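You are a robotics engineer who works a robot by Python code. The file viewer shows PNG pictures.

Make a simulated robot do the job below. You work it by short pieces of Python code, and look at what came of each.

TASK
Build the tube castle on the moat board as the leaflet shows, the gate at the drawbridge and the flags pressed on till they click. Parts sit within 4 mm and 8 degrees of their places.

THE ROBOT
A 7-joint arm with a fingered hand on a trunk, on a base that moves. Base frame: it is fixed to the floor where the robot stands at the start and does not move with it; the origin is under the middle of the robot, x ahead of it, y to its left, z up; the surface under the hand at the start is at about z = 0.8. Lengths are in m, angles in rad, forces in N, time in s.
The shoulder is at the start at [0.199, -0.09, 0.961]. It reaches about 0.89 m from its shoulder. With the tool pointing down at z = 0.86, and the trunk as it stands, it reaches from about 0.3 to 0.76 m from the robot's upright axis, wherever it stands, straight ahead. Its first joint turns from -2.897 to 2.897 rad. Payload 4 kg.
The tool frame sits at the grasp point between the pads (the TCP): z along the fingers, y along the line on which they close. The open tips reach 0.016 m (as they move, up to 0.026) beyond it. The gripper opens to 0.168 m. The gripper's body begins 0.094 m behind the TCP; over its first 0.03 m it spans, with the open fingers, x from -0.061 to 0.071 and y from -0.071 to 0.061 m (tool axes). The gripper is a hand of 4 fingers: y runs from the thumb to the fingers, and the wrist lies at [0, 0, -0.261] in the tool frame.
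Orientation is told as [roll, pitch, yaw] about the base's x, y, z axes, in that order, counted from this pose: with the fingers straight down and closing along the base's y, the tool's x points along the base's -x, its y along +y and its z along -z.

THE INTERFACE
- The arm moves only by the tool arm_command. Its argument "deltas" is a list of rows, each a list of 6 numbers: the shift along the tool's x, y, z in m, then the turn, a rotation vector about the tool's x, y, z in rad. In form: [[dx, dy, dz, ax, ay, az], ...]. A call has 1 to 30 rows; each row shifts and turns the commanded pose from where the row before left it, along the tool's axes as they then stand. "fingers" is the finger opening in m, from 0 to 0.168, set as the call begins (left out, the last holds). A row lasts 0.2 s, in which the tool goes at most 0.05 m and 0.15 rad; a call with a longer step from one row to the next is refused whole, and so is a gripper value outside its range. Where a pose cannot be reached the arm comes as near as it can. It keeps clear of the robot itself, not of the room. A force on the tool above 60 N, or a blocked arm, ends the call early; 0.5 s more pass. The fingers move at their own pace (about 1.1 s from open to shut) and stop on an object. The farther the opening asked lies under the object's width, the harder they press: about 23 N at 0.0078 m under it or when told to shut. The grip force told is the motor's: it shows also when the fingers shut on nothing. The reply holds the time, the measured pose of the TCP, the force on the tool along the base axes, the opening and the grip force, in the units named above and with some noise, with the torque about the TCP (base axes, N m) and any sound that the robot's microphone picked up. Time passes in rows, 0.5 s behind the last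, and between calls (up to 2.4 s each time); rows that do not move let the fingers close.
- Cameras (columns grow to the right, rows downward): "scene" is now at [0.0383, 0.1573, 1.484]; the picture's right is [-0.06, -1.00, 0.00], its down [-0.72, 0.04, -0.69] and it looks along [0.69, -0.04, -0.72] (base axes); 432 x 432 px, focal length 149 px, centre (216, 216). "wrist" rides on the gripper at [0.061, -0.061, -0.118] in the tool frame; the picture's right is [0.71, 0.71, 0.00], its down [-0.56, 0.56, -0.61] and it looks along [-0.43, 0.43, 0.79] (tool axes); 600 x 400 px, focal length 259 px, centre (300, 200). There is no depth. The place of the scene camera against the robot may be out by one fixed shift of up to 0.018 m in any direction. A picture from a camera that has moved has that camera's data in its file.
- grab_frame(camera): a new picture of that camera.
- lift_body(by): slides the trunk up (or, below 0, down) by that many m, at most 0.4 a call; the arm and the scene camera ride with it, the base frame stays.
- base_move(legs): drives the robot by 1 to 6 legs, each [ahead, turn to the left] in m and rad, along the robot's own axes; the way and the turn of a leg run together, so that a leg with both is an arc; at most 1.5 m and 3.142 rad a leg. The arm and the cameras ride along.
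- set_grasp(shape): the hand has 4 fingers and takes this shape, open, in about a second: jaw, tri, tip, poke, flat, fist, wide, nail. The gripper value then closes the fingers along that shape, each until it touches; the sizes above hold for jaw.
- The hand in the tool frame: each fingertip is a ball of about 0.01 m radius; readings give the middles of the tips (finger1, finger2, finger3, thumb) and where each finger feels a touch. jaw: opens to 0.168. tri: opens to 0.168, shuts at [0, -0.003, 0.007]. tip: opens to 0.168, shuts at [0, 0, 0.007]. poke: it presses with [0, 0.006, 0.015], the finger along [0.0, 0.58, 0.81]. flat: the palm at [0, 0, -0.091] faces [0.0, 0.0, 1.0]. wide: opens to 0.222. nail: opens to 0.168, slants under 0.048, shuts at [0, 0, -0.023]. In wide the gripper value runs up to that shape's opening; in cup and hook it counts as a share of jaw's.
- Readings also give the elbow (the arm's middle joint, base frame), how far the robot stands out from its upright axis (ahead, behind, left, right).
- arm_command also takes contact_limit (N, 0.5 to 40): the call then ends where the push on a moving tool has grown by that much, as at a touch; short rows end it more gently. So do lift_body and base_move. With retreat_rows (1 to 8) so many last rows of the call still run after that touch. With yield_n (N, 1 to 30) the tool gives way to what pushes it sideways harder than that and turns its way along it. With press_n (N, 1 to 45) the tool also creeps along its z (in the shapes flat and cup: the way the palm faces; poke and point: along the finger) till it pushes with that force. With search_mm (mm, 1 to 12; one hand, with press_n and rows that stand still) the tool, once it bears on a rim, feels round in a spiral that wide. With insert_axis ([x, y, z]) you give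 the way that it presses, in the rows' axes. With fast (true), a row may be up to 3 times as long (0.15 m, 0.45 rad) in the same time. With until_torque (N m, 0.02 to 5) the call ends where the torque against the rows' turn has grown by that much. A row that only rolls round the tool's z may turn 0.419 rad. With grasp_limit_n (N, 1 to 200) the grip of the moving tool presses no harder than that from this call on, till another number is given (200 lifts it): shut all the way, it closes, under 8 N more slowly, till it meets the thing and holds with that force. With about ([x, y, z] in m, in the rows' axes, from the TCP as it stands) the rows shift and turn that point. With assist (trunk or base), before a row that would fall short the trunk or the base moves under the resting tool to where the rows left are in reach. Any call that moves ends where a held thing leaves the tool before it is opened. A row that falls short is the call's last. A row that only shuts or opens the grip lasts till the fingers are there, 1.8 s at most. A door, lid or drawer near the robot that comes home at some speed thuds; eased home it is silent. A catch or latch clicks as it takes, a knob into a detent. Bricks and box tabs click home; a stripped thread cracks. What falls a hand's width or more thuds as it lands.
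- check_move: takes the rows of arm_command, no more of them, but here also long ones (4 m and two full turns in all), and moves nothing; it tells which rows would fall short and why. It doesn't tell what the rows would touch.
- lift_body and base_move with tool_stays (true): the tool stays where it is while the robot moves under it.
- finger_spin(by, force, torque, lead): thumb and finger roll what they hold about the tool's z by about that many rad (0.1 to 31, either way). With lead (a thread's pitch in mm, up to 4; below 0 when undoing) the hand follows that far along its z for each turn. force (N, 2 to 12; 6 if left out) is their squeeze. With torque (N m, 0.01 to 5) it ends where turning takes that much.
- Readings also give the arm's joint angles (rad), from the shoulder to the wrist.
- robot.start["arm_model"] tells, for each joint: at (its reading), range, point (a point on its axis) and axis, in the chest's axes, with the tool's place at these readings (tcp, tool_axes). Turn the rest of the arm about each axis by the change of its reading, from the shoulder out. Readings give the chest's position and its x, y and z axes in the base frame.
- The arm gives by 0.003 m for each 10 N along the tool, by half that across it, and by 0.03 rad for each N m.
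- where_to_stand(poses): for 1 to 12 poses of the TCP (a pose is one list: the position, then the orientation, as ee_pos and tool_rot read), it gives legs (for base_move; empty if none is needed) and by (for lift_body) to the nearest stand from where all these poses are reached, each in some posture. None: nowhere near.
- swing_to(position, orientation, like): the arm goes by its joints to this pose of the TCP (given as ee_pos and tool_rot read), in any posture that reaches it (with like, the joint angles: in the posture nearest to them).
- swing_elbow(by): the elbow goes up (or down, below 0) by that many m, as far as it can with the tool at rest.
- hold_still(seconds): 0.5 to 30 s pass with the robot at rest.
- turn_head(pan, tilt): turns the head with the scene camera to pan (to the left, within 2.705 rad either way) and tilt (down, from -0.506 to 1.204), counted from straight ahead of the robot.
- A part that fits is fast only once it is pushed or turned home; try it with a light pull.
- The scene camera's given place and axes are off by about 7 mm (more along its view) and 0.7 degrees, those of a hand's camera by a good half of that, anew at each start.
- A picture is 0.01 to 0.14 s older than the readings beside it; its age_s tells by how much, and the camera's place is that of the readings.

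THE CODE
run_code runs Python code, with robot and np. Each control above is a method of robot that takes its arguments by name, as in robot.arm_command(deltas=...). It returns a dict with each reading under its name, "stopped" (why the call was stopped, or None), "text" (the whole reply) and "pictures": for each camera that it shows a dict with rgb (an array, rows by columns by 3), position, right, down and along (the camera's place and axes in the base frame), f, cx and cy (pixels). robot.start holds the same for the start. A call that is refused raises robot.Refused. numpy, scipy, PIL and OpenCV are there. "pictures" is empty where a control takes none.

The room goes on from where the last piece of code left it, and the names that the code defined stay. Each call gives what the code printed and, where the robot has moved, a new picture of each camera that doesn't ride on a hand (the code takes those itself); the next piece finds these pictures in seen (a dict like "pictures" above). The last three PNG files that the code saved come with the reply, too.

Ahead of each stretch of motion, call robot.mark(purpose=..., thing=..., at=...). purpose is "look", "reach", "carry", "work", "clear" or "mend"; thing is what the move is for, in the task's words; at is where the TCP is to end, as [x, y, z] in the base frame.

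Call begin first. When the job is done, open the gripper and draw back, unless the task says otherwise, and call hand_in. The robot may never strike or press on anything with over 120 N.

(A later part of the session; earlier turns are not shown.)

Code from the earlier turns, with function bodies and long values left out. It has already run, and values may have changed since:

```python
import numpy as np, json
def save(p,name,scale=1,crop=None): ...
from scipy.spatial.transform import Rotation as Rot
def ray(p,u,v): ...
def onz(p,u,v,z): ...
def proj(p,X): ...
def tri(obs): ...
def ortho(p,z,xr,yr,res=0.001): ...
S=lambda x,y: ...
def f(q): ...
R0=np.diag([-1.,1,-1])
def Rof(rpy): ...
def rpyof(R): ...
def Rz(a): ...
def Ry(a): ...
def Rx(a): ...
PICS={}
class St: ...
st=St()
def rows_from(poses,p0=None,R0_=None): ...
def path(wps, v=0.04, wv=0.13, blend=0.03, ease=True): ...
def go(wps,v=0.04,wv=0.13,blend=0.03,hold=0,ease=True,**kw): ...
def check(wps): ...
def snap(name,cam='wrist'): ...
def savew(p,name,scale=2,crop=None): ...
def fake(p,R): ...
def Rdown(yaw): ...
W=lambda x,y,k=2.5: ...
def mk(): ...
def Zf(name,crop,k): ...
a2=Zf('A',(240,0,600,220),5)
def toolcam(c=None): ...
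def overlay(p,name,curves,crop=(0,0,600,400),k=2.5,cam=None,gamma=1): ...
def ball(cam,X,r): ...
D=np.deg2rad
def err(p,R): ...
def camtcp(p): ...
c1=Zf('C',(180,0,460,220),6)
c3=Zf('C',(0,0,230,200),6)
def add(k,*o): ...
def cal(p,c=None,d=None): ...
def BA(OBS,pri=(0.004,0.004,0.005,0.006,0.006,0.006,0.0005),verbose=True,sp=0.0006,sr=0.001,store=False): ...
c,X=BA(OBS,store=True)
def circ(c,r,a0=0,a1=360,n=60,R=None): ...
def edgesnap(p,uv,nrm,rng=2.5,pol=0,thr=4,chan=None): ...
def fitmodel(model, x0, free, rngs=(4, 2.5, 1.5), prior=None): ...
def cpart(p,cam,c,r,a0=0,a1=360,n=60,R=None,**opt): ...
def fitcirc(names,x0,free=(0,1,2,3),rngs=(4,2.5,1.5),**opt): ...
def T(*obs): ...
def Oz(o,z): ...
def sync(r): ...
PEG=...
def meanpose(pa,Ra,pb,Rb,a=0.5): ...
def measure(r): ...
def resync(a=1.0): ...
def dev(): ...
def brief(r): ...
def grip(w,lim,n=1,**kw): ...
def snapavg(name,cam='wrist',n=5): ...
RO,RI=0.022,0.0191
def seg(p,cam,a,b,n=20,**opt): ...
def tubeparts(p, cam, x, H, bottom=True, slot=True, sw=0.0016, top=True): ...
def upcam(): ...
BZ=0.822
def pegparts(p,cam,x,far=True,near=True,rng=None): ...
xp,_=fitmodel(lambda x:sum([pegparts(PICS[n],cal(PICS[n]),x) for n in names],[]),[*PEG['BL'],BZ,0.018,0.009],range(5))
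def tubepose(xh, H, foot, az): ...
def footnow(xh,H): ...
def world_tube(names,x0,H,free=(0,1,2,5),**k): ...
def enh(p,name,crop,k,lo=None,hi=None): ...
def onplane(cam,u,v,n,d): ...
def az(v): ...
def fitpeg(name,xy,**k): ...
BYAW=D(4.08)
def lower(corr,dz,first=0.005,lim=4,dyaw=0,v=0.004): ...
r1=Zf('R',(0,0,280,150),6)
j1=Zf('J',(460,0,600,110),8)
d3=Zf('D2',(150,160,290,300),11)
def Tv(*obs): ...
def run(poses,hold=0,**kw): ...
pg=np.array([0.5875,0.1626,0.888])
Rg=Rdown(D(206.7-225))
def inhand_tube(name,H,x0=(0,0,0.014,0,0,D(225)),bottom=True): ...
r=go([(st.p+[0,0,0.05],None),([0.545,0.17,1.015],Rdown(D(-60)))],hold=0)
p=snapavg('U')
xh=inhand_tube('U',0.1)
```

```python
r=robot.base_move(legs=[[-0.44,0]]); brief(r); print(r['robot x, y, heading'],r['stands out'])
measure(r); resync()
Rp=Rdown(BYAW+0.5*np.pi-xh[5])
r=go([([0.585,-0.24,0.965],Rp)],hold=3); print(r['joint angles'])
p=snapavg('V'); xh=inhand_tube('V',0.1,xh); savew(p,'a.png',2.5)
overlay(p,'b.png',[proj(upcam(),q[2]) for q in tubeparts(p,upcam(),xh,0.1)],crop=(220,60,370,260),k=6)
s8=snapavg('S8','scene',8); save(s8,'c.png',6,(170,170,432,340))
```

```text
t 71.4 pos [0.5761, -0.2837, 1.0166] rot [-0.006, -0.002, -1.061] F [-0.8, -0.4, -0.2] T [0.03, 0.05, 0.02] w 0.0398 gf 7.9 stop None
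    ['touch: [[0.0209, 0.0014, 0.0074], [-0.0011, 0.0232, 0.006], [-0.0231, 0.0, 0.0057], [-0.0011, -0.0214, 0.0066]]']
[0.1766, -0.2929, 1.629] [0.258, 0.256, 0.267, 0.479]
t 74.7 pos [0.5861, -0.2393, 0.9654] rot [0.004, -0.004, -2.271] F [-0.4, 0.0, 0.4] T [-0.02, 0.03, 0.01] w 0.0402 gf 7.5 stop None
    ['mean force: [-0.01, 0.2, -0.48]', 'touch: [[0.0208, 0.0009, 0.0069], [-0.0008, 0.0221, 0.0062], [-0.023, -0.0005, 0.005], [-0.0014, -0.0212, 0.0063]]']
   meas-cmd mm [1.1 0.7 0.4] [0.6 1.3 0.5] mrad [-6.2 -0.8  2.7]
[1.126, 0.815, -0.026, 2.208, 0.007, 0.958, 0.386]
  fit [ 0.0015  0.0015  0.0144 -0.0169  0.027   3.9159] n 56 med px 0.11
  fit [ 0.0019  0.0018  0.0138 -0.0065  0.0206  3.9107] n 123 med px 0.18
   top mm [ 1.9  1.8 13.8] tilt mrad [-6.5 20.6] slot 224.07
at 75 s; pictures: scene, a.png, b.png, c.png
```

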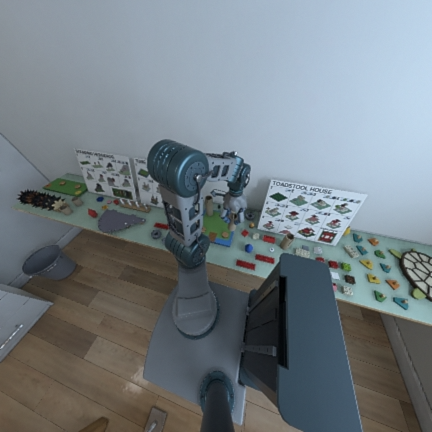

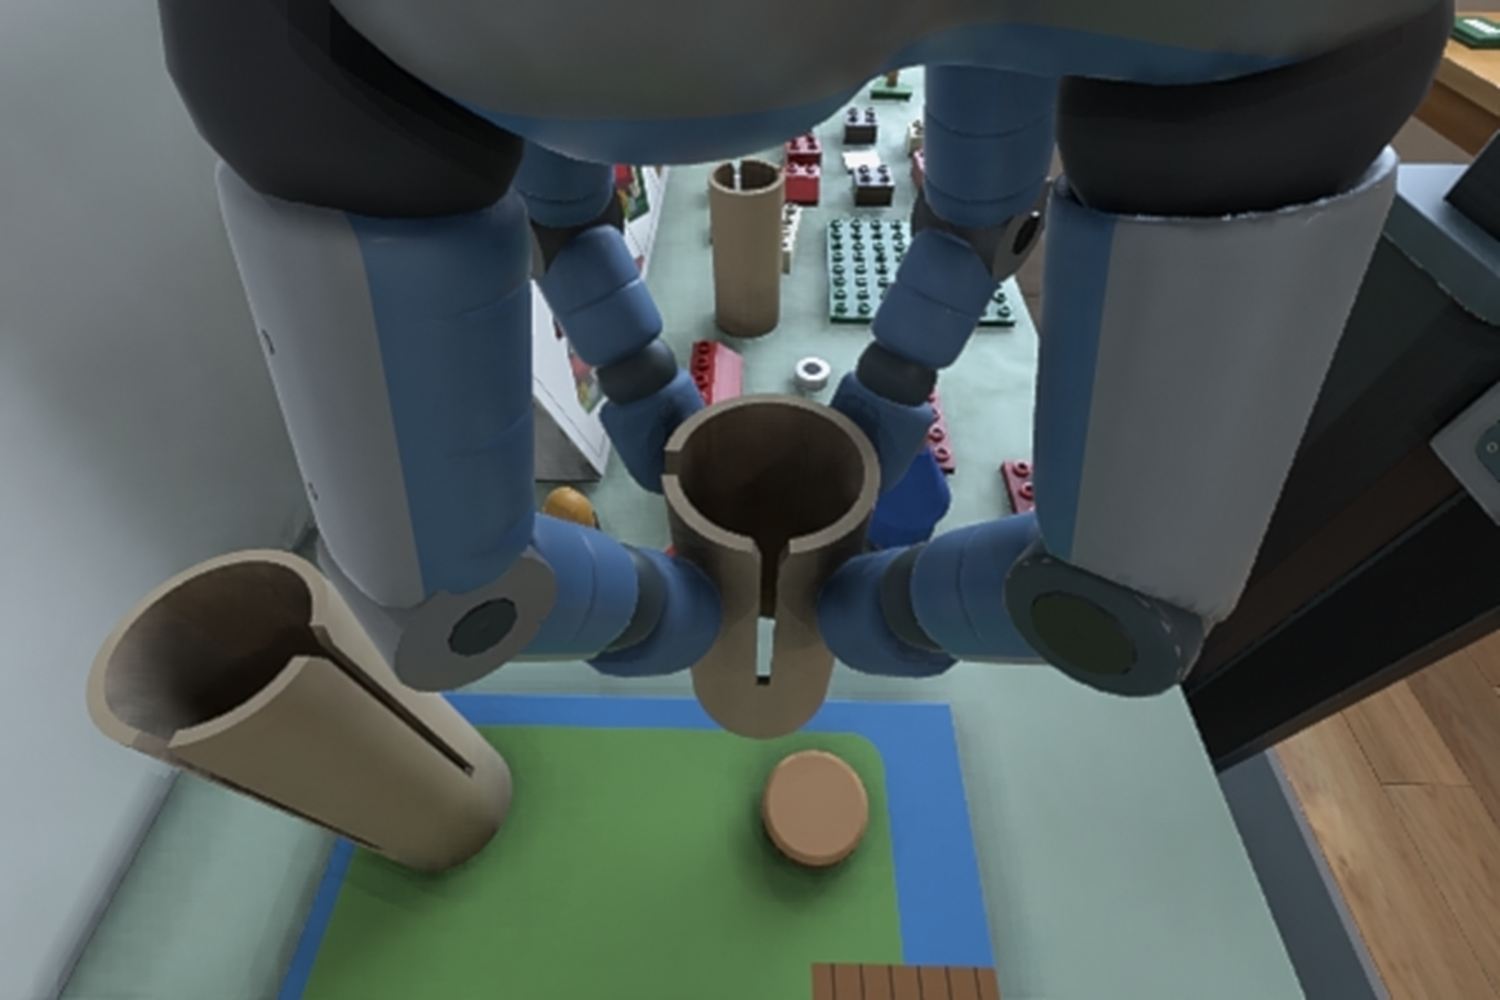

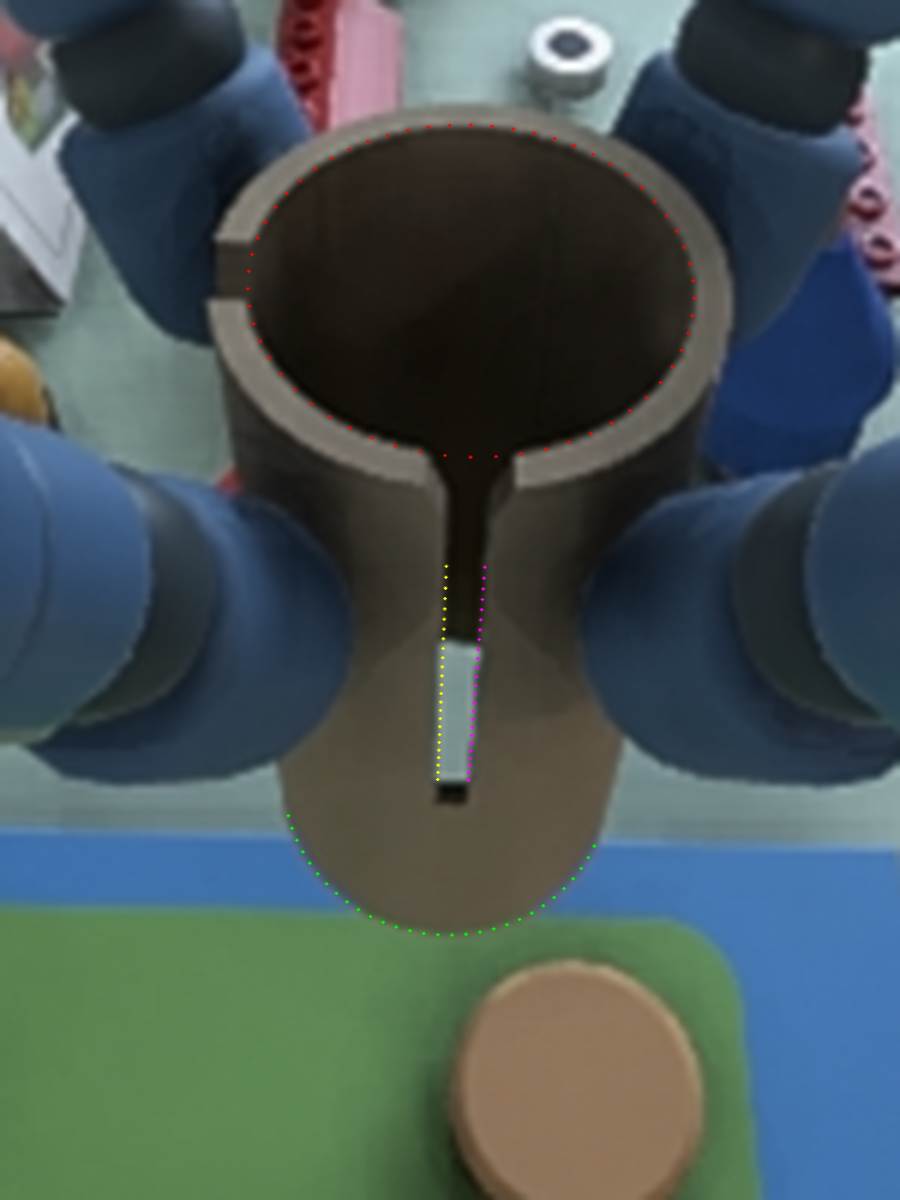

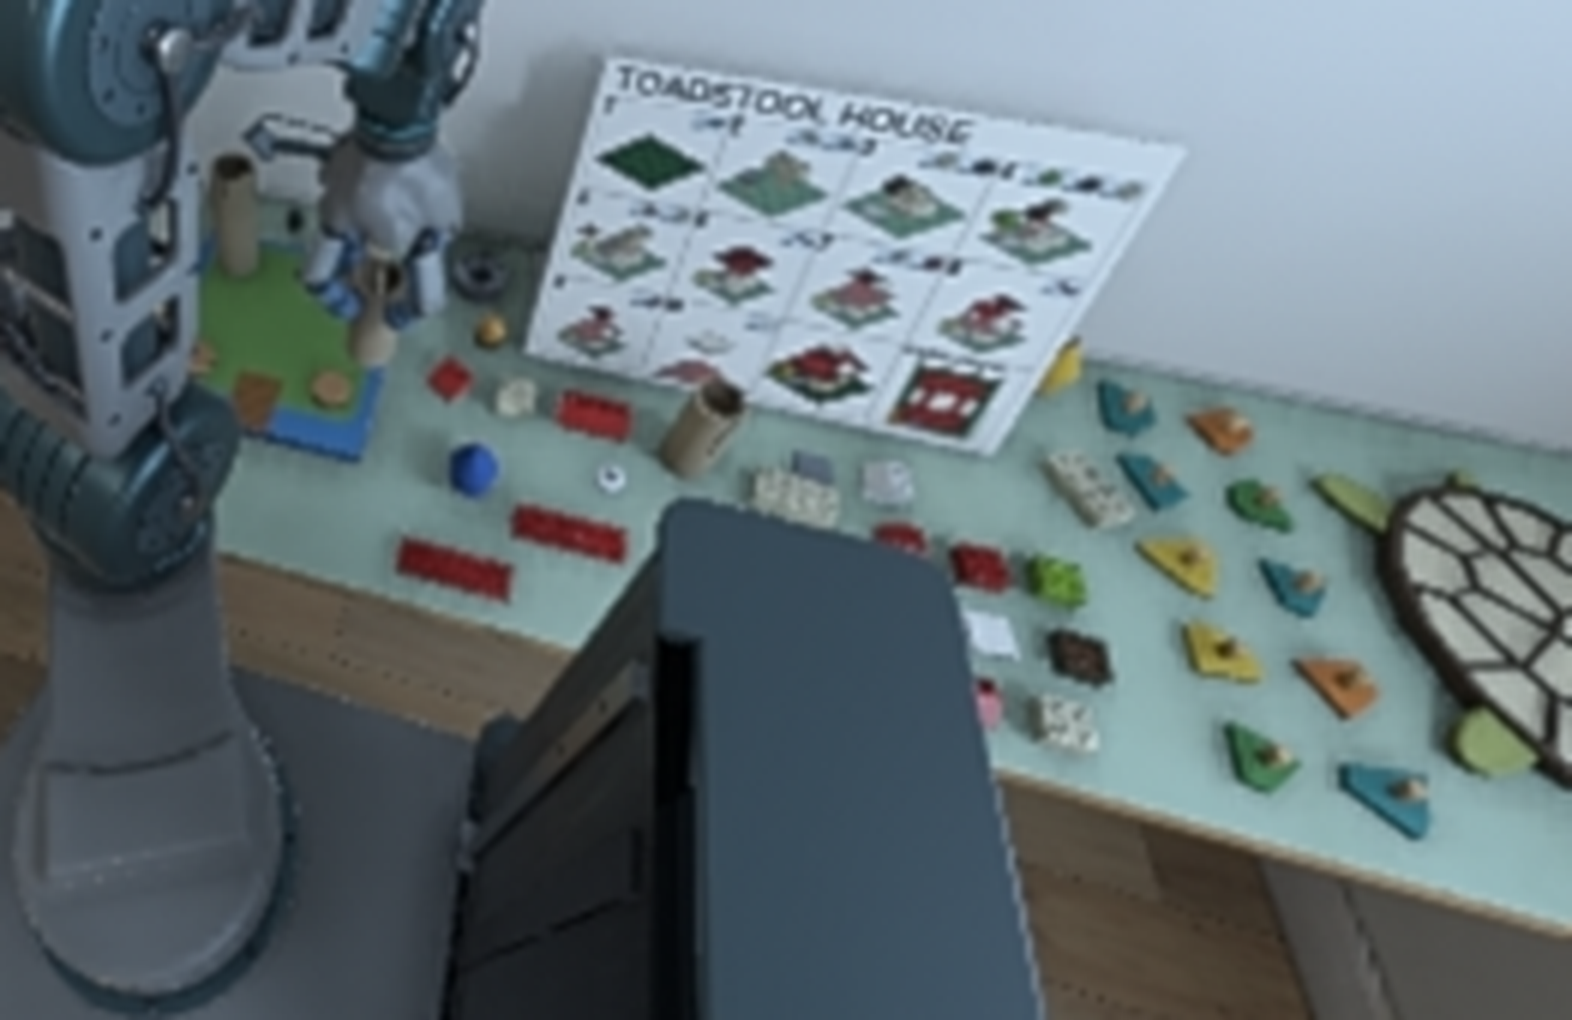

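```python
def tubeparts(p,cam,x,H,bottom=True,slot=True,sw=0.0016,top=True):
    Rt=Rot.from_rotvec([x[3],x[4],0]).as_matrix()@Rz(x[5]); c=np.array(x[:3]); P=lambda *v:c+Rt@np.array(v)
    o=[cpart(p,cam,c,RI,R=Rt,pol=1)] if top else []
    if bottom:
        v=Rt.T@(cam['position']-c); a=np.rad2deg(np.arctan2(v[1],v[0]))
        o.append(cpart(p,cam,P(0,0,-H),RO,a-70,a+70,30,R=Rt,thr=3))
    if slot:
        for sg in(-1,1): o.append(seg(p,cam,P(RO-0.0003,sg*sw,-0.010),P(RO-0.0003,sg*sw,-(H-0.046)),25))
    return o
xh=inhand_tube('V',0.1,xh)
fr=fitpeg('V',PEG['FR'])
V=PICS['V']; vw=Zf('V',(0,0,600,400),2.5)
short2=fitcirc(['V','B3'],[*T(vw(747,176),('B3',*W(1135,562))),RI],free=(0,1,2),pol=1)
print('yellow',onz(s8,170+1058/6,170+378/6,0.825),'blue',onz(s8,170+473/6,170+472/6,0.835),'short2',onz(s8,170+722/6,170+400/6,0.902))
fr=(fr+PEG['FR'])/2
pp,Rp=tubepose(xh,0.1,[*fr,0.838],BYAW+0.5*np.pi)
r=go([(pp+[0,0,0.012],Rp),(pp,Rp)],v=0.02,hold=3)
p=snapavg('W'); ft=footnow(xh,0.1); print('foot',ft,np.round((ft[0][:2]-fr)*1000,1)); savew(p,'a.png',2.5)
overlay(p,'b.png',[circ([*fr,BZ],0.0187),proj(upcam(),tubeparts(p,upcam(),xh,0.1)[1][2])],crop=(250,75,340,150),k=12)
```

```text
fit [ 0.0018  0.0018  0.0138 -0.0065  0.0206  3.9107] n 56 med px 0.13
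  fit [ 0.0019  0.0018  0.0137 -0.0052  0.021   3.9077] n 136 med px 0.14
   top mm [ 1.9  1.8 13.7] tilt mrad [-5.2 21. ] slot 223.9
  fit [ 0.5648 -0.213   0.822   0.0189  0.0099] n 60 med px 0.16
   peg seen - known mm [-0.  -0.8]
  fit [ 0.6197 -0.5324  0.9023  0.0191] n 98 med px 0.23
yellow [ 0.8202 -0.8793  0.825 ] blue [ 0.5283 -0.366   0.835 ] short2 [ 0.6241 -0.5478  0.902 ]
t 76.6 pos [0.5627, -0.21, 0.9232] rot [0.007, -0.021, -2.264] F [-0.1, 0.0, -0.5] T [0.02, 0.02, 0.01] w 0.0402 gf 7.3 stop None
    ['mean force: [-0.03, -0.19, -0.26]', 'touch: [[0.0213, 0.0009, 0.0067], [-0.0013, 0.0231, 0.0058], [-0.0237, 0.0003, 0.0054], [-0.001, -0.0212, 0.0061]]']
   meas-cmd mm [-1.8  0.2 -1. ] [-2.7  0.2 -1.9] mrad [-2.3 -0.7  3.5]
foot (array([ 0.5626, -0.2126,  0.8366]), array([-0.0007,  0.0023,  1.    ]), np.float64(94.2812118337104)) [-2.2  0. ]
at 77 s; pictures: scene, a.png, b.png
```

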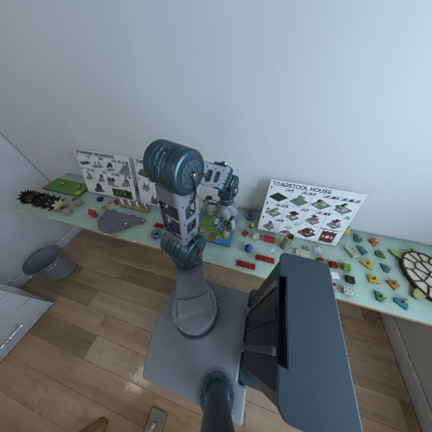

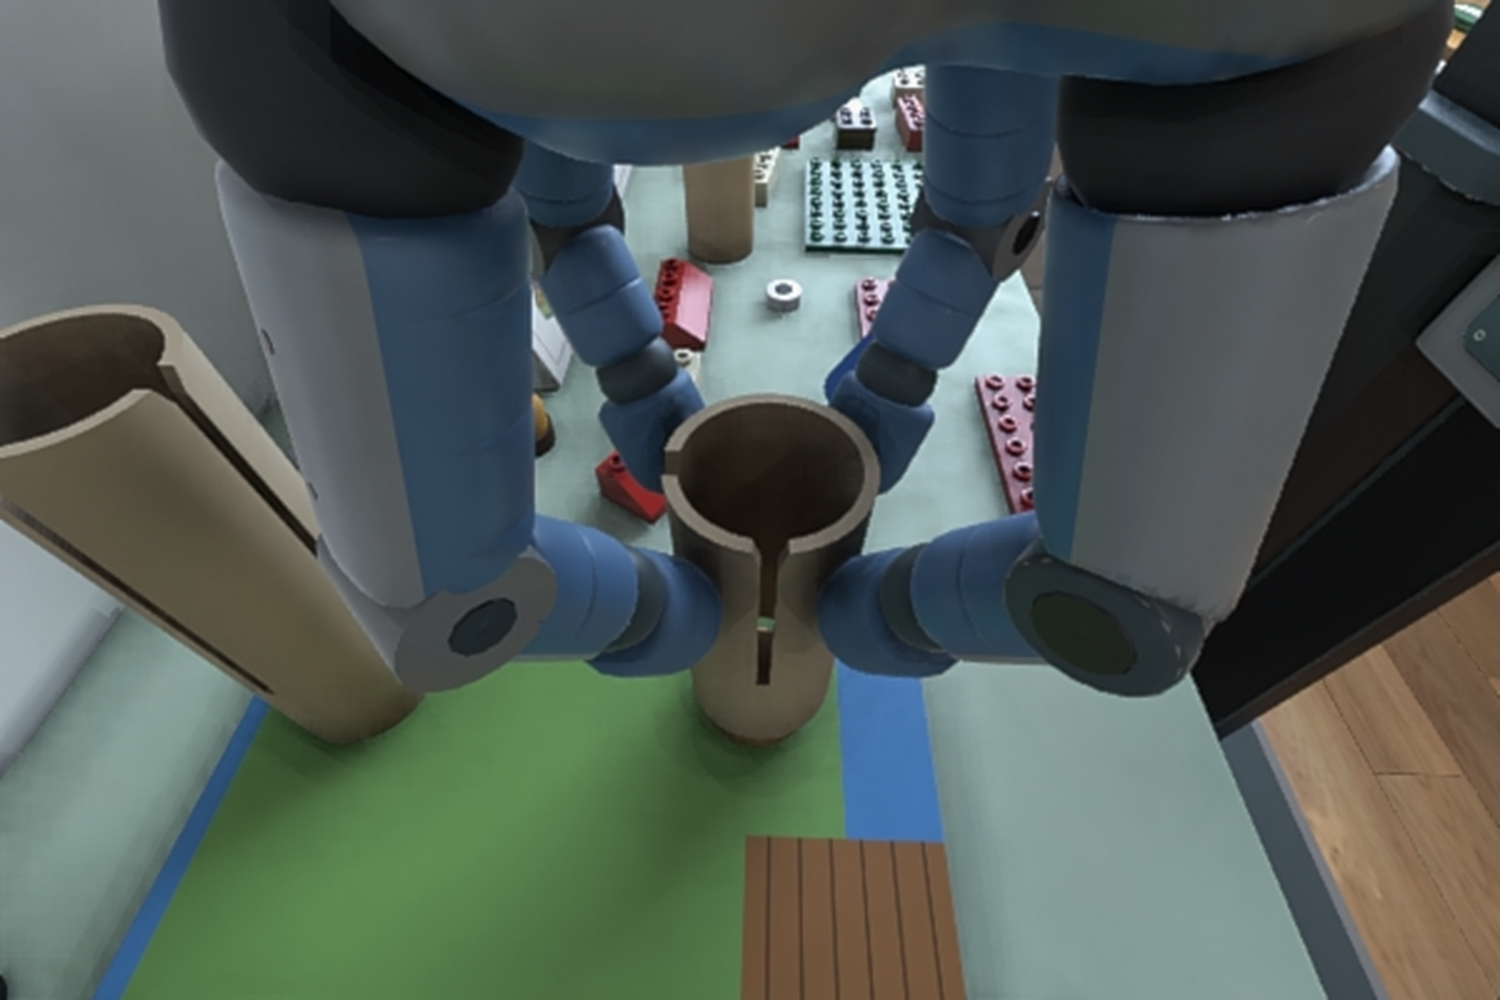

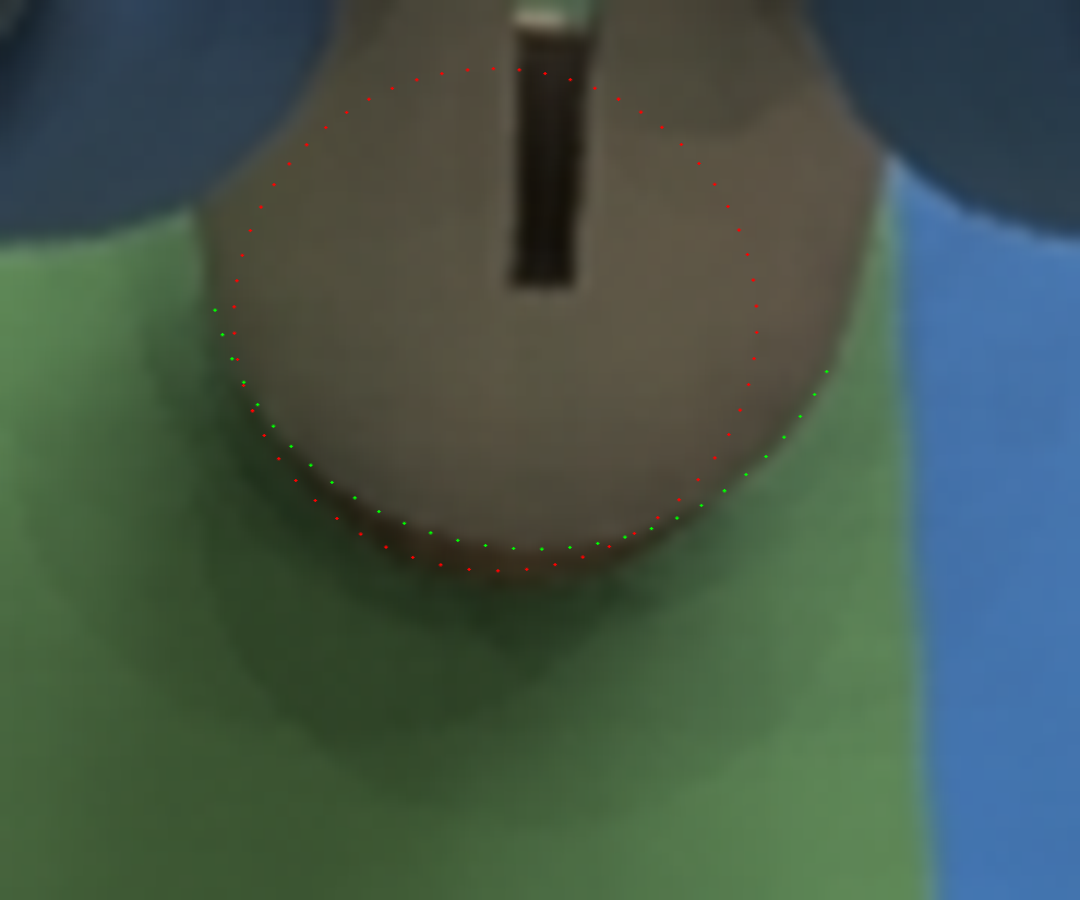

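```python
r=lower([0.0017,0.0005],0.019,first=0.003)
p=snapavg('X'); xh=inhand_tube('X',0.1,xh); ft=footnow(xh,0.1); print('foot',ft)
V=PICS['V']; enh(V,'a.png',(280,300,325,345),18); enh(PICS['B3'],'b.png',(120,125,195,200),12)
```

```text
t 78.4 pos [0.5658, -0.2109, 0.9086] rot [0.005, -0.022, -2.263] F [-0.5, -0.2, 2.1] T [0.06, 0.03, 0.01] w 0.0402 gf 7.9 stop stopped in row 5: the force on the tool changed by as much as was asked; the commanded pose now lies on the row's line, as far along as the tool got
    ['touch: [[0.0208, 0.0007, 0.0075], [-0.0012, 0.0228, 0.0057], [-0.0232, 0.0001, 0.0066], [-0.0001, -0.0216, 0.006]]', "stopped in row 5: the force on the tool changed by as much as was asked; the commanded pose now lies on the row's line, as far along as the tool got"]
   meas-cmd mm [-0.4 -1.2  0.3] [-0.  -0.3 -0.3] mrad [-1.6  0.7  3.9]
  fit [ 0.0016  0.002   0.0138 -0.0052  0.021   3.9077] n 54 med px 0.16
  fit [ 0.0017  0.002   0.0137 -0.0171  0.0111  3.9081] n 134 med px 0.12
   top mm [ 1.7  2.  13.7] tilt mrad [-17.1  11.1] slot 223.92
foot (array([ 0.565 , -0.213 ,  0.8221]), array([0.0162, 0.0017, 0.9999]), np.float64(94.31450530112745))
at 78 s; pictures: scene, a.png, b.png
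```

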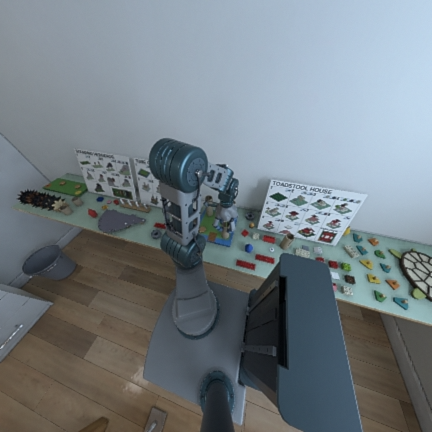

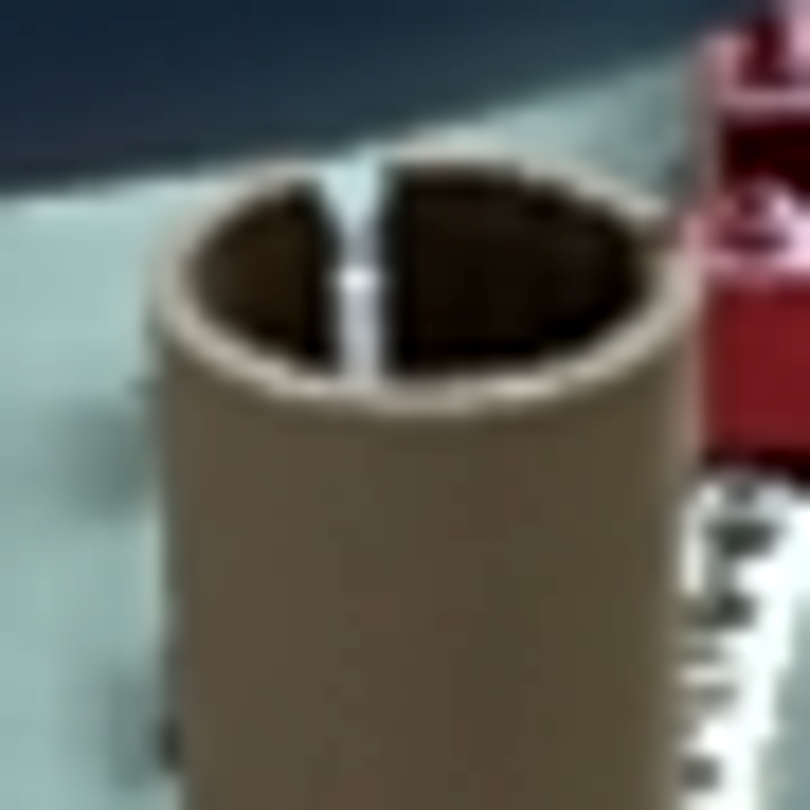

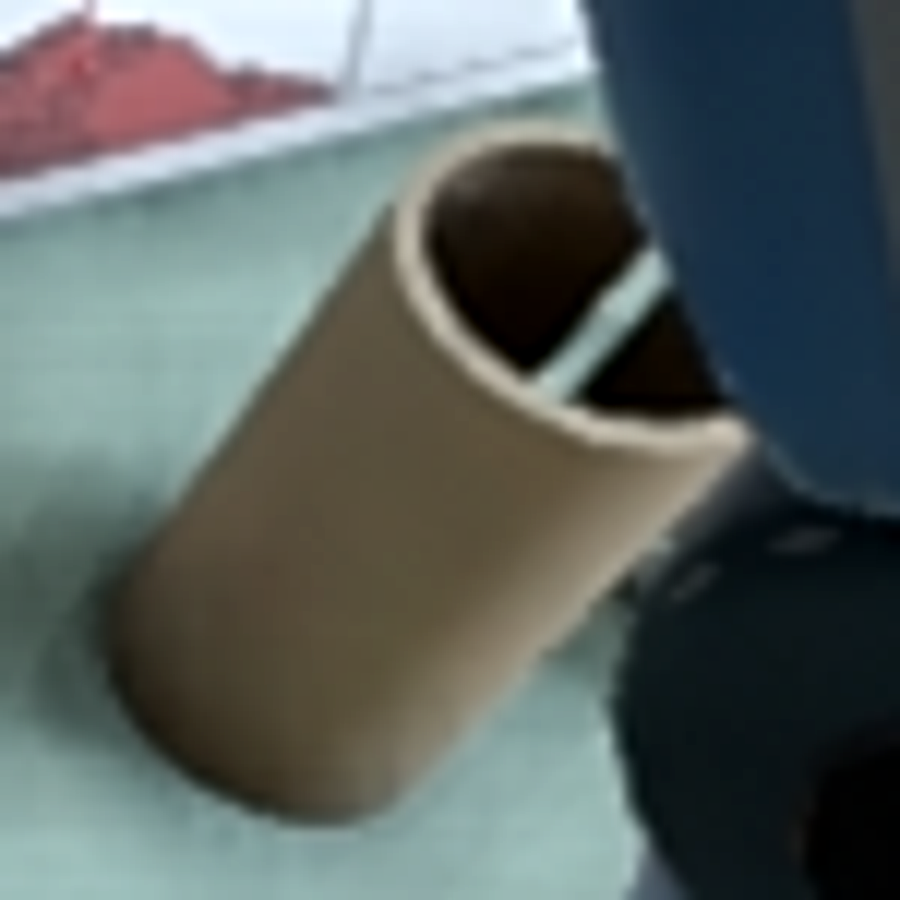

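```python
PEG['FR']=np.array([0.5649,-0.2127])
robot.mark(purpose='clear',thing='short tube',at=list(st.p+[0,0,0.05]))
r=go([(st.p+[0,0,0.002],None),(st.p+[0,0,0.045],None)],v=0.015,hold=0,fingers=0.064)
p=snapavg('Y'); x=world_tube(['Y'],[*PEG['FR'],0.922,0,0,BYAW+0.5*np.pi],0.1,free=range(6))
pg=np.array([short2[0],short2[1],0.888]); Rg=Rdown(D(112-225))
robot.mark(purpose='reach',thing='second short tube',at=list(pg))
check([([0.59,-0.35,0.97],Rg),(pg+[0,0,0.05],Rg),(pg,Rg)])
r=go([([0.59,-0.35,0.97],Rg),(pg+[0,0,0.048],Rg)],hold=2); print(r['joint angles'],r['elbow'])
p=snapavg('Z'); short2=fitcirc(['Z'],short2,free=(0,1,2),pol=1); savew(p,'a.png',2.5)
```

```text
t 79.9 pos [0.5665, -0.2111, 0.9531] rot [0.007, -0.022, -2.262] F [-0.5, 0.3, -0.1] T [0.02, -0.03, -0.05] w 0.0655 gf 0.1 stop None
   meas-cmd mm [ 0.3 -1.4 -0.2] [ 0.7  1.9 -0.3] mrad [-3.1 -0.2  4.3]
  fit [ 0.5639 -0.2117  0.9219 -0.0008  0.0059  1.6249] n 135 med px 0.09
   slot az 93.10071901798963
every row is in reach
fingertips at the last pose, as now bent (base frame): [[0.637, -0.494, 0.882], [0.659, -0.549, 0.882], [0.604, -0.571, 0.881], [0.582, -0.516, 0.882]]
t 82.5 pos [0.6207, -0.5334, 0.9365] rot [0.002, -0.005, -1.971] F [-0.6, -0.1, 0.6] T [-0.02, 0.01, 0.03] w 0.0655 gf 0.2 stop None
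    ['mean force: [-0.07, -0.08, -0.07]']
   meas-cmd mm [ 1.  -1.   0.5] [1.3 0.5 0.4] mrad [-5.1 -0.4  1.1]
[1.696, 0.728, 0.447, 1.686, 0.005, 1.007, -0.393] [0.4348, -0.3487, 1.3193]
  fit [ 0.6187 -0.5333  0.9023  0.0191] n 57 med px 0.06
at 82 s; pictures: scene, a.png
```

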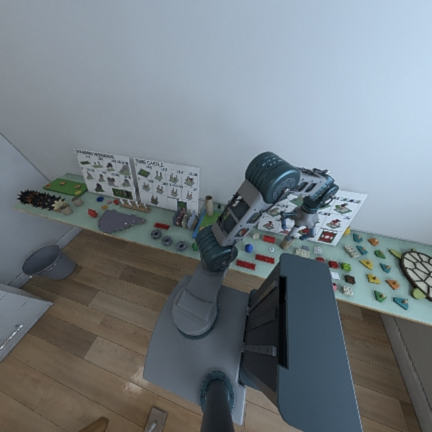

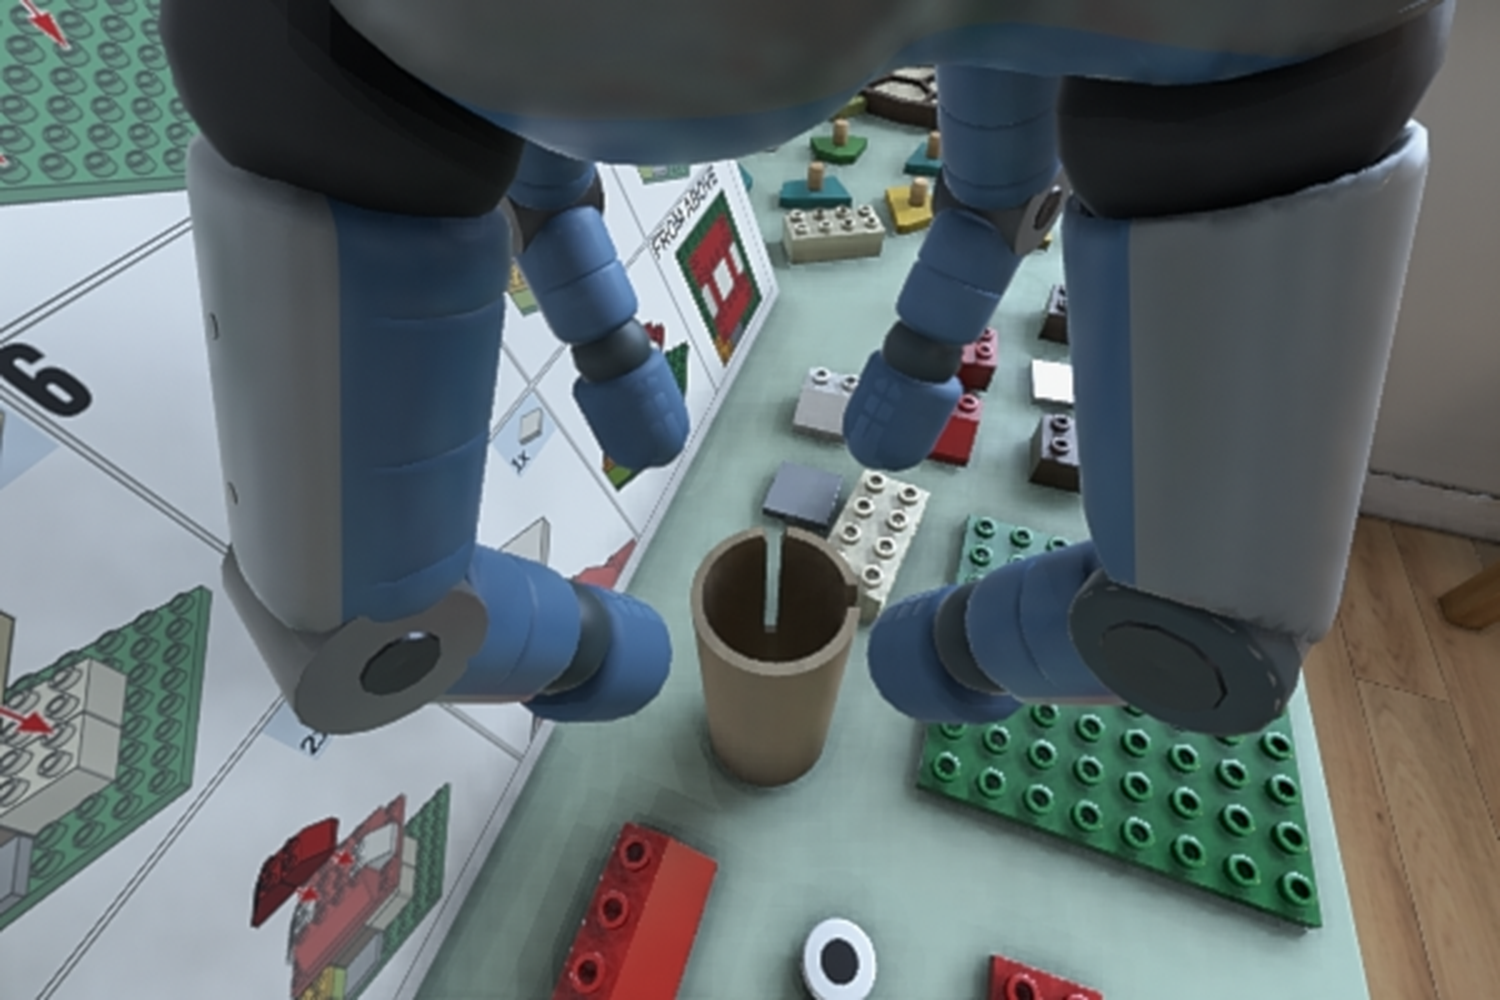

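```python
def tubeparts(p,cam,x,H,bottom=True,slot=True,sw=0.0016,top=True):
    Rt=Rot.from_rotvec([x[3],x[4],0]).as_matrix()@Rz(x[5]); c=np.array(x[:3]); P=lambda *v:c+Rt@np.array(v)
    o=[cpart(p,cam,c,RI,R=Rt,pol=1)] if top else []
    v=Rt.T@(cam['position']-c); a=np.rad2deg(np.arctan2(v[1],v[0]))
    if bottom: o.append(cpart(p,cam,P(0,0,-H),RO,a-70,a+70,30,R=Rt,thr=3))
    if slot:
        for sg in(-1,1):
            if v[0]>0: o.append(seg(p,cam,P(RO-0.0003,sg*sw,-0.010),P(RO-0.0003,sg*sw,-(H-0.046)),25))
            else: o.append(seg(p,cam,P(RO-0.001,sg*sw,-0.009),P(RO-0.001,sg*sw,-0.036),25))
    return o
x=world_tube(['Z'],[*short2[:3],0,0,D(292)],0.1)
resync(0.5)
pg=np.array([x[0],x[1],0.888])
r=go([(pg+[0,0,0.03],Rg),(pg,Rg)],v=0.025,hold=2)
p=snapavg('A1'); xh=inhand_tube('A1',0.1,(0,0,0.014,0,0,x[5]-D(-113)))
if np.hypot(*xh[:2])>0.002:
    d=st.mR@R0@np.r_[xh[:2],0]; r=go([(st.p+[d[0],d[1],0],None)])
r=grip(0.0,7.5)
robot.mark(purpose='carry',thing='second short tube',at=[*PEG['FL'],0.908])
Rp=Rdown(BYAW-xh[5]); print(rpyof(Rp))
r=go([(st.p+[-0.003,0,0.06],None),([0.575,-0.38,1.03],Rdown(D(-90))),([0.54,-0.19,1.035],Rp),([0.535,-0.12,1.03],Rp),([0.535,-0.105,0.965],Rp)],blend=0.04,hold=3)
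p=snapavg('A2'); xh=inhand_tube('A2',0.1,xh); savew(p,'a.png',2.5); fl=fitpeg('A2',PEG['FL'])
overlay(p,'b.png',[proj(upcam(),q[2]) for q in tubeparts(p,upcam(),xh,0.1)]+[q[2] for q in pegparts(p,cal(p),[*fl,BZ,xp[3],xp[4]])],crop=(220,60,380,260),k=6)
```

```text
fit [ 0.6186 -0.5333  0.9024  0.      0.      5.0823] n 130 med px 0.15
   slot az 291.196105580174
t 83.6 pos [0.6191, -0.5325, 0.8895] rot [0.002, -0.005, -1.971] F [0.5, -0.2, -0.4] T [0.02, -0.01, -0.01] w 0.0655 gf 0.1 stop None
    ['mean force: [0.06, -0.02, -0.38]']
   meas-cmd mm [0.5 0.8 1.5] [0.9 2.  0.6] mrad [-5.  -0.5  0.9]
  fit [0.0016 0.0005 0.013  0.     0.     7.0546] n 59 med px 0.09
  fit [ 0.0015  0.0004  0.0132 -0.004   0.002   7.0624] n 137 med px 0.12
   top mm [ 1.5  0.4 13.2] tilt mrad [-4.  2.] slot 404.64
t 85.4 pos [0.6193, -0.5323, 0.8899] rot [-0.003, 0.002, -1.973] F [-0.5, 0.4, 0.1] T [0.03, 0.0, -0.01] w 0.0407 gf 7.4 stop None
    ['mean force: [-0.15, 0.13, 0.24]', 'touch: [[0.0239, -0.0003, 0.0064], [0.0009, 0.0222, 0.0061], [-0.0209, 0.0012, 0.0066], [0.001, -0.0201, 0.0062]]']
   meas-cmd mm [0.7 1.  1.9] [1.2 1.9 1.6] mrad [ 2.6  2.2 -0.3]
    tips [[0.0312, -0.0001, 0.0059], [-0.0002, 0.0302, 0.0056], [-0.0279, 0.0005, 0.0056], [0.0002, -0.0274, 0.006]]
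[ 0.     0.    -0.708]
t 89.7 pos [0.5366, -0.1026, 0.9651] rot [0.001, 0.0, -0.704] F [-0.1, 0.4, -0.1] T [0.02, 0.03, 0.01] w 0.0407 gf 7.7 stop None
    ['mean force: [0.35, -0.23, -0.57]', 'touch: [[0.024, -0.0003, 0.0066], [0.0009, 0.0237, 0.0069], [-0.0204, 0.0004, 0.0071], [0.0014, -0.0206, 0.0053]]']
   meas-cmd mm [1.6 2.4 0.1] [1.9 3.1 0.3] mrad [ 1.2 -1.1  3.7]
  fit [-0.0029  0.0013  0.0144 -0.004   0.002   7.0624] n 60 med px 0.36
  fit [-0.0026  0.0017  0.0139 -0.0158 -0.0339  7.0724] n 138 med px 0.16
   top mm [-2.6  1.7 13.9] tilt mrad [-15.8 -33.9] slot 405.22
  fit [ 0.555  -0.0765  0.822   0.0189  0.0099] n 19 med px 0.1
   peg seen - known mm [-0.3  1.2]
at 90 s; pictures: scene, a.png, b.png
```

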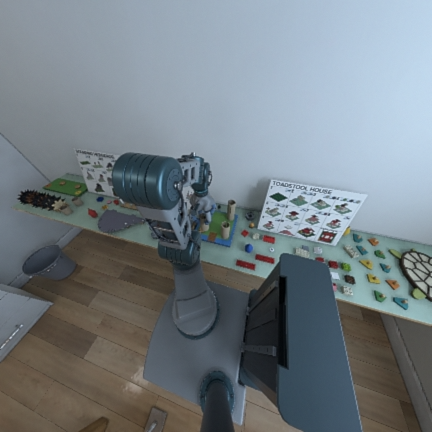

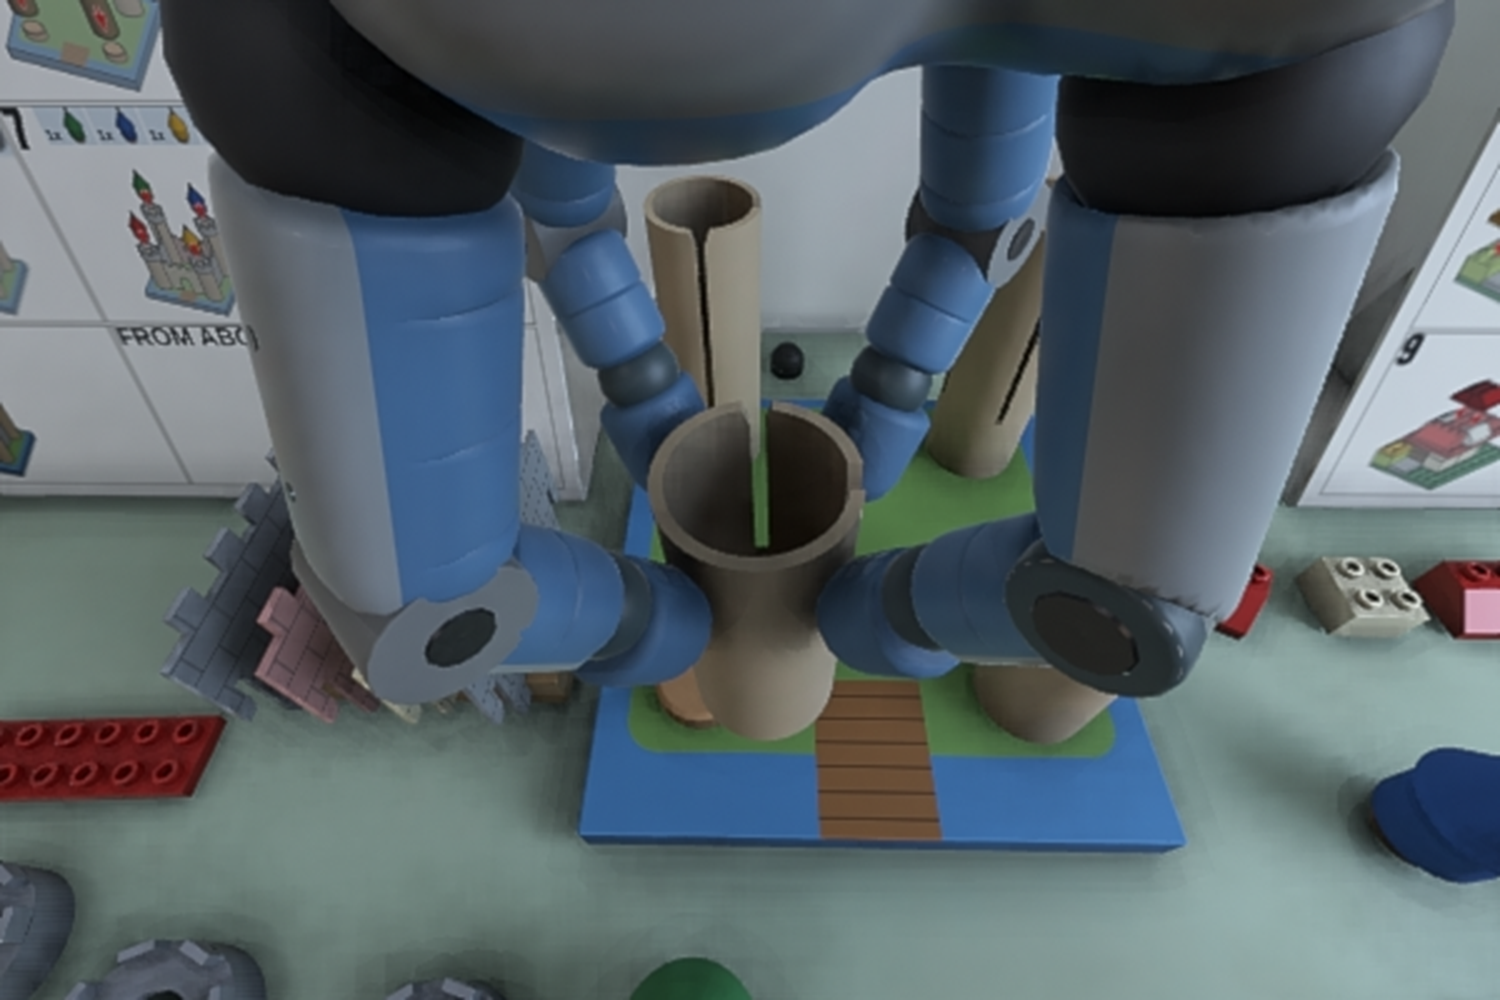

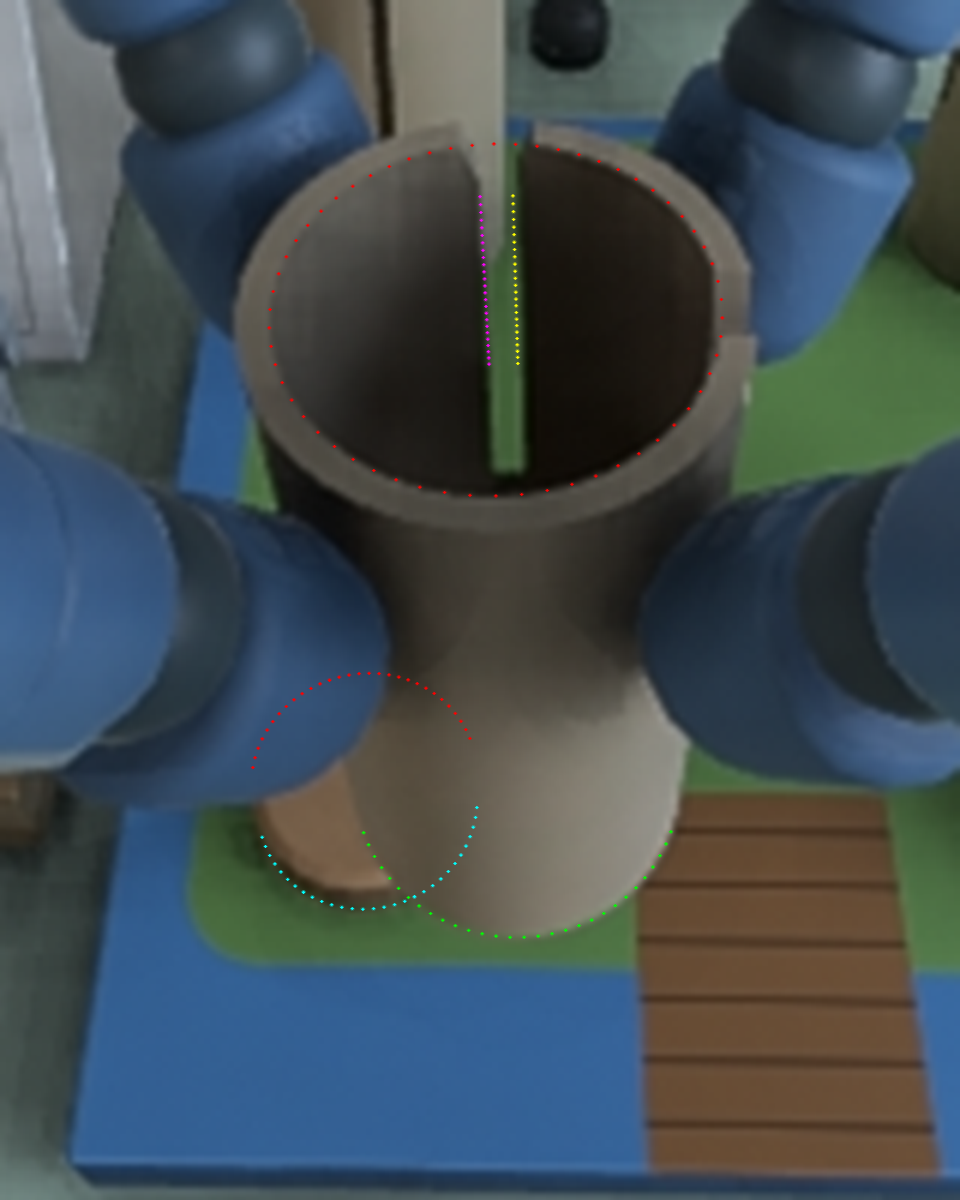

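```python
def farslot(p,cm,x,z0=-0.025,z1=-0.048,sw=0.0016):
    Rt=Rot.from_rotvec([x[3],x[4],0]).as_matrix()@Rz(x[5]); c=np.array(x[:3]); P=lambda *v:c+Rt@np.array(v)
    return [seg(p,cm,P(RO-0.001,sg*sw,z0),P(RO-0.001,sg*sw,z1),25) for sg in(-1,1)]
p=PICS['A2']; cm=upcam()
xh,_=fitmodel(lambda x:tubeparts(p,cm,x,0.1,True,False)+farslot(p,cm,x),xh,range(6),rngs=(2,1.5)); print(np.rad2deg(xh[5]))
a2w=Zf('A2',(220,60,380,260),6); print(Oz(a2w(887,795),BZ)-X['brBR'],Oz(a2w(941,1172),BZ)-X['brFR'],Oz(a2w(70,1163),BZ)-X['cFL'])
resync(0.6)
fl=PEG['FL']+[0,0.0005]
pp,Rp=tubepose(xh,0.1,[*fl,0.838],BYAW)
r=go([(pp+[0,0,0.012],Rp),(pp,Rp)],v=0.02,hold=3)
p=snapavg('A3'); x2,_=fitmodel(lambda x:tubeparts(p,cm,x,0.1,True,False)+farslot(p,cm,x),xh,range(6),rngs=(2,1.5))
ft=footnow(xh,0.1); print('foot',ft,np.round((ft[0][:2]-fl)*1000,1))
overlay(p,'b.png',[circ([*fl,BZ],0.0187),proj(upcam(),tubeparts(p,upcam(),xh,0.1)[1][2]),np.array([X['brBR'],X['brFR'],X['cFL']])],crop=(200,30,380,150),k=9)
```

```text
fit [-0.0026  0.0017  0.0139 -0.0157 -0.0339  7.0702] n 138 med px 0.17
405.09401089864315
[-0.0001  0.      0.0001] [0.0002 0.001  0.0001] [-0.0005 -0.0007  0.0003]
t 91.2 pos [0.5538, -0.0821, 0.9232] rot [0.015, 0.035, -0.714] F [-1.0, 0.2, 0.8] T [0.03, -0.01, 0.02] w 0.0407 gf 7.4 stop None
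    ['mean force: [-0.11, 0.0, -0.4]', 'touch: [[0.0231, 0.0007, 0.0056], [0.0015, 0.0228, 0.0057], [-0.0201, 0.0011, 0.0077], [0.0005, -0.0205, 0.0069]]']
   meas-cmd mm [-2.2 -2.4 -0.8] [-1.8 -2.6 -0.8] mrad [0.2 1.  1.5]
  fit [-0.0026  0.0017  0.0139 -0.0155 -0.0327  7.068 ] n 138 med px 0.17
foot (array([ 0.5532, -0.0797,  0.8372]), array([ 0.001 , -0.0002,  1.    ]), np.float64(4.168512441216364)) [-2.1 -2.5]
at 91 s; pictures: scene, b.png
```

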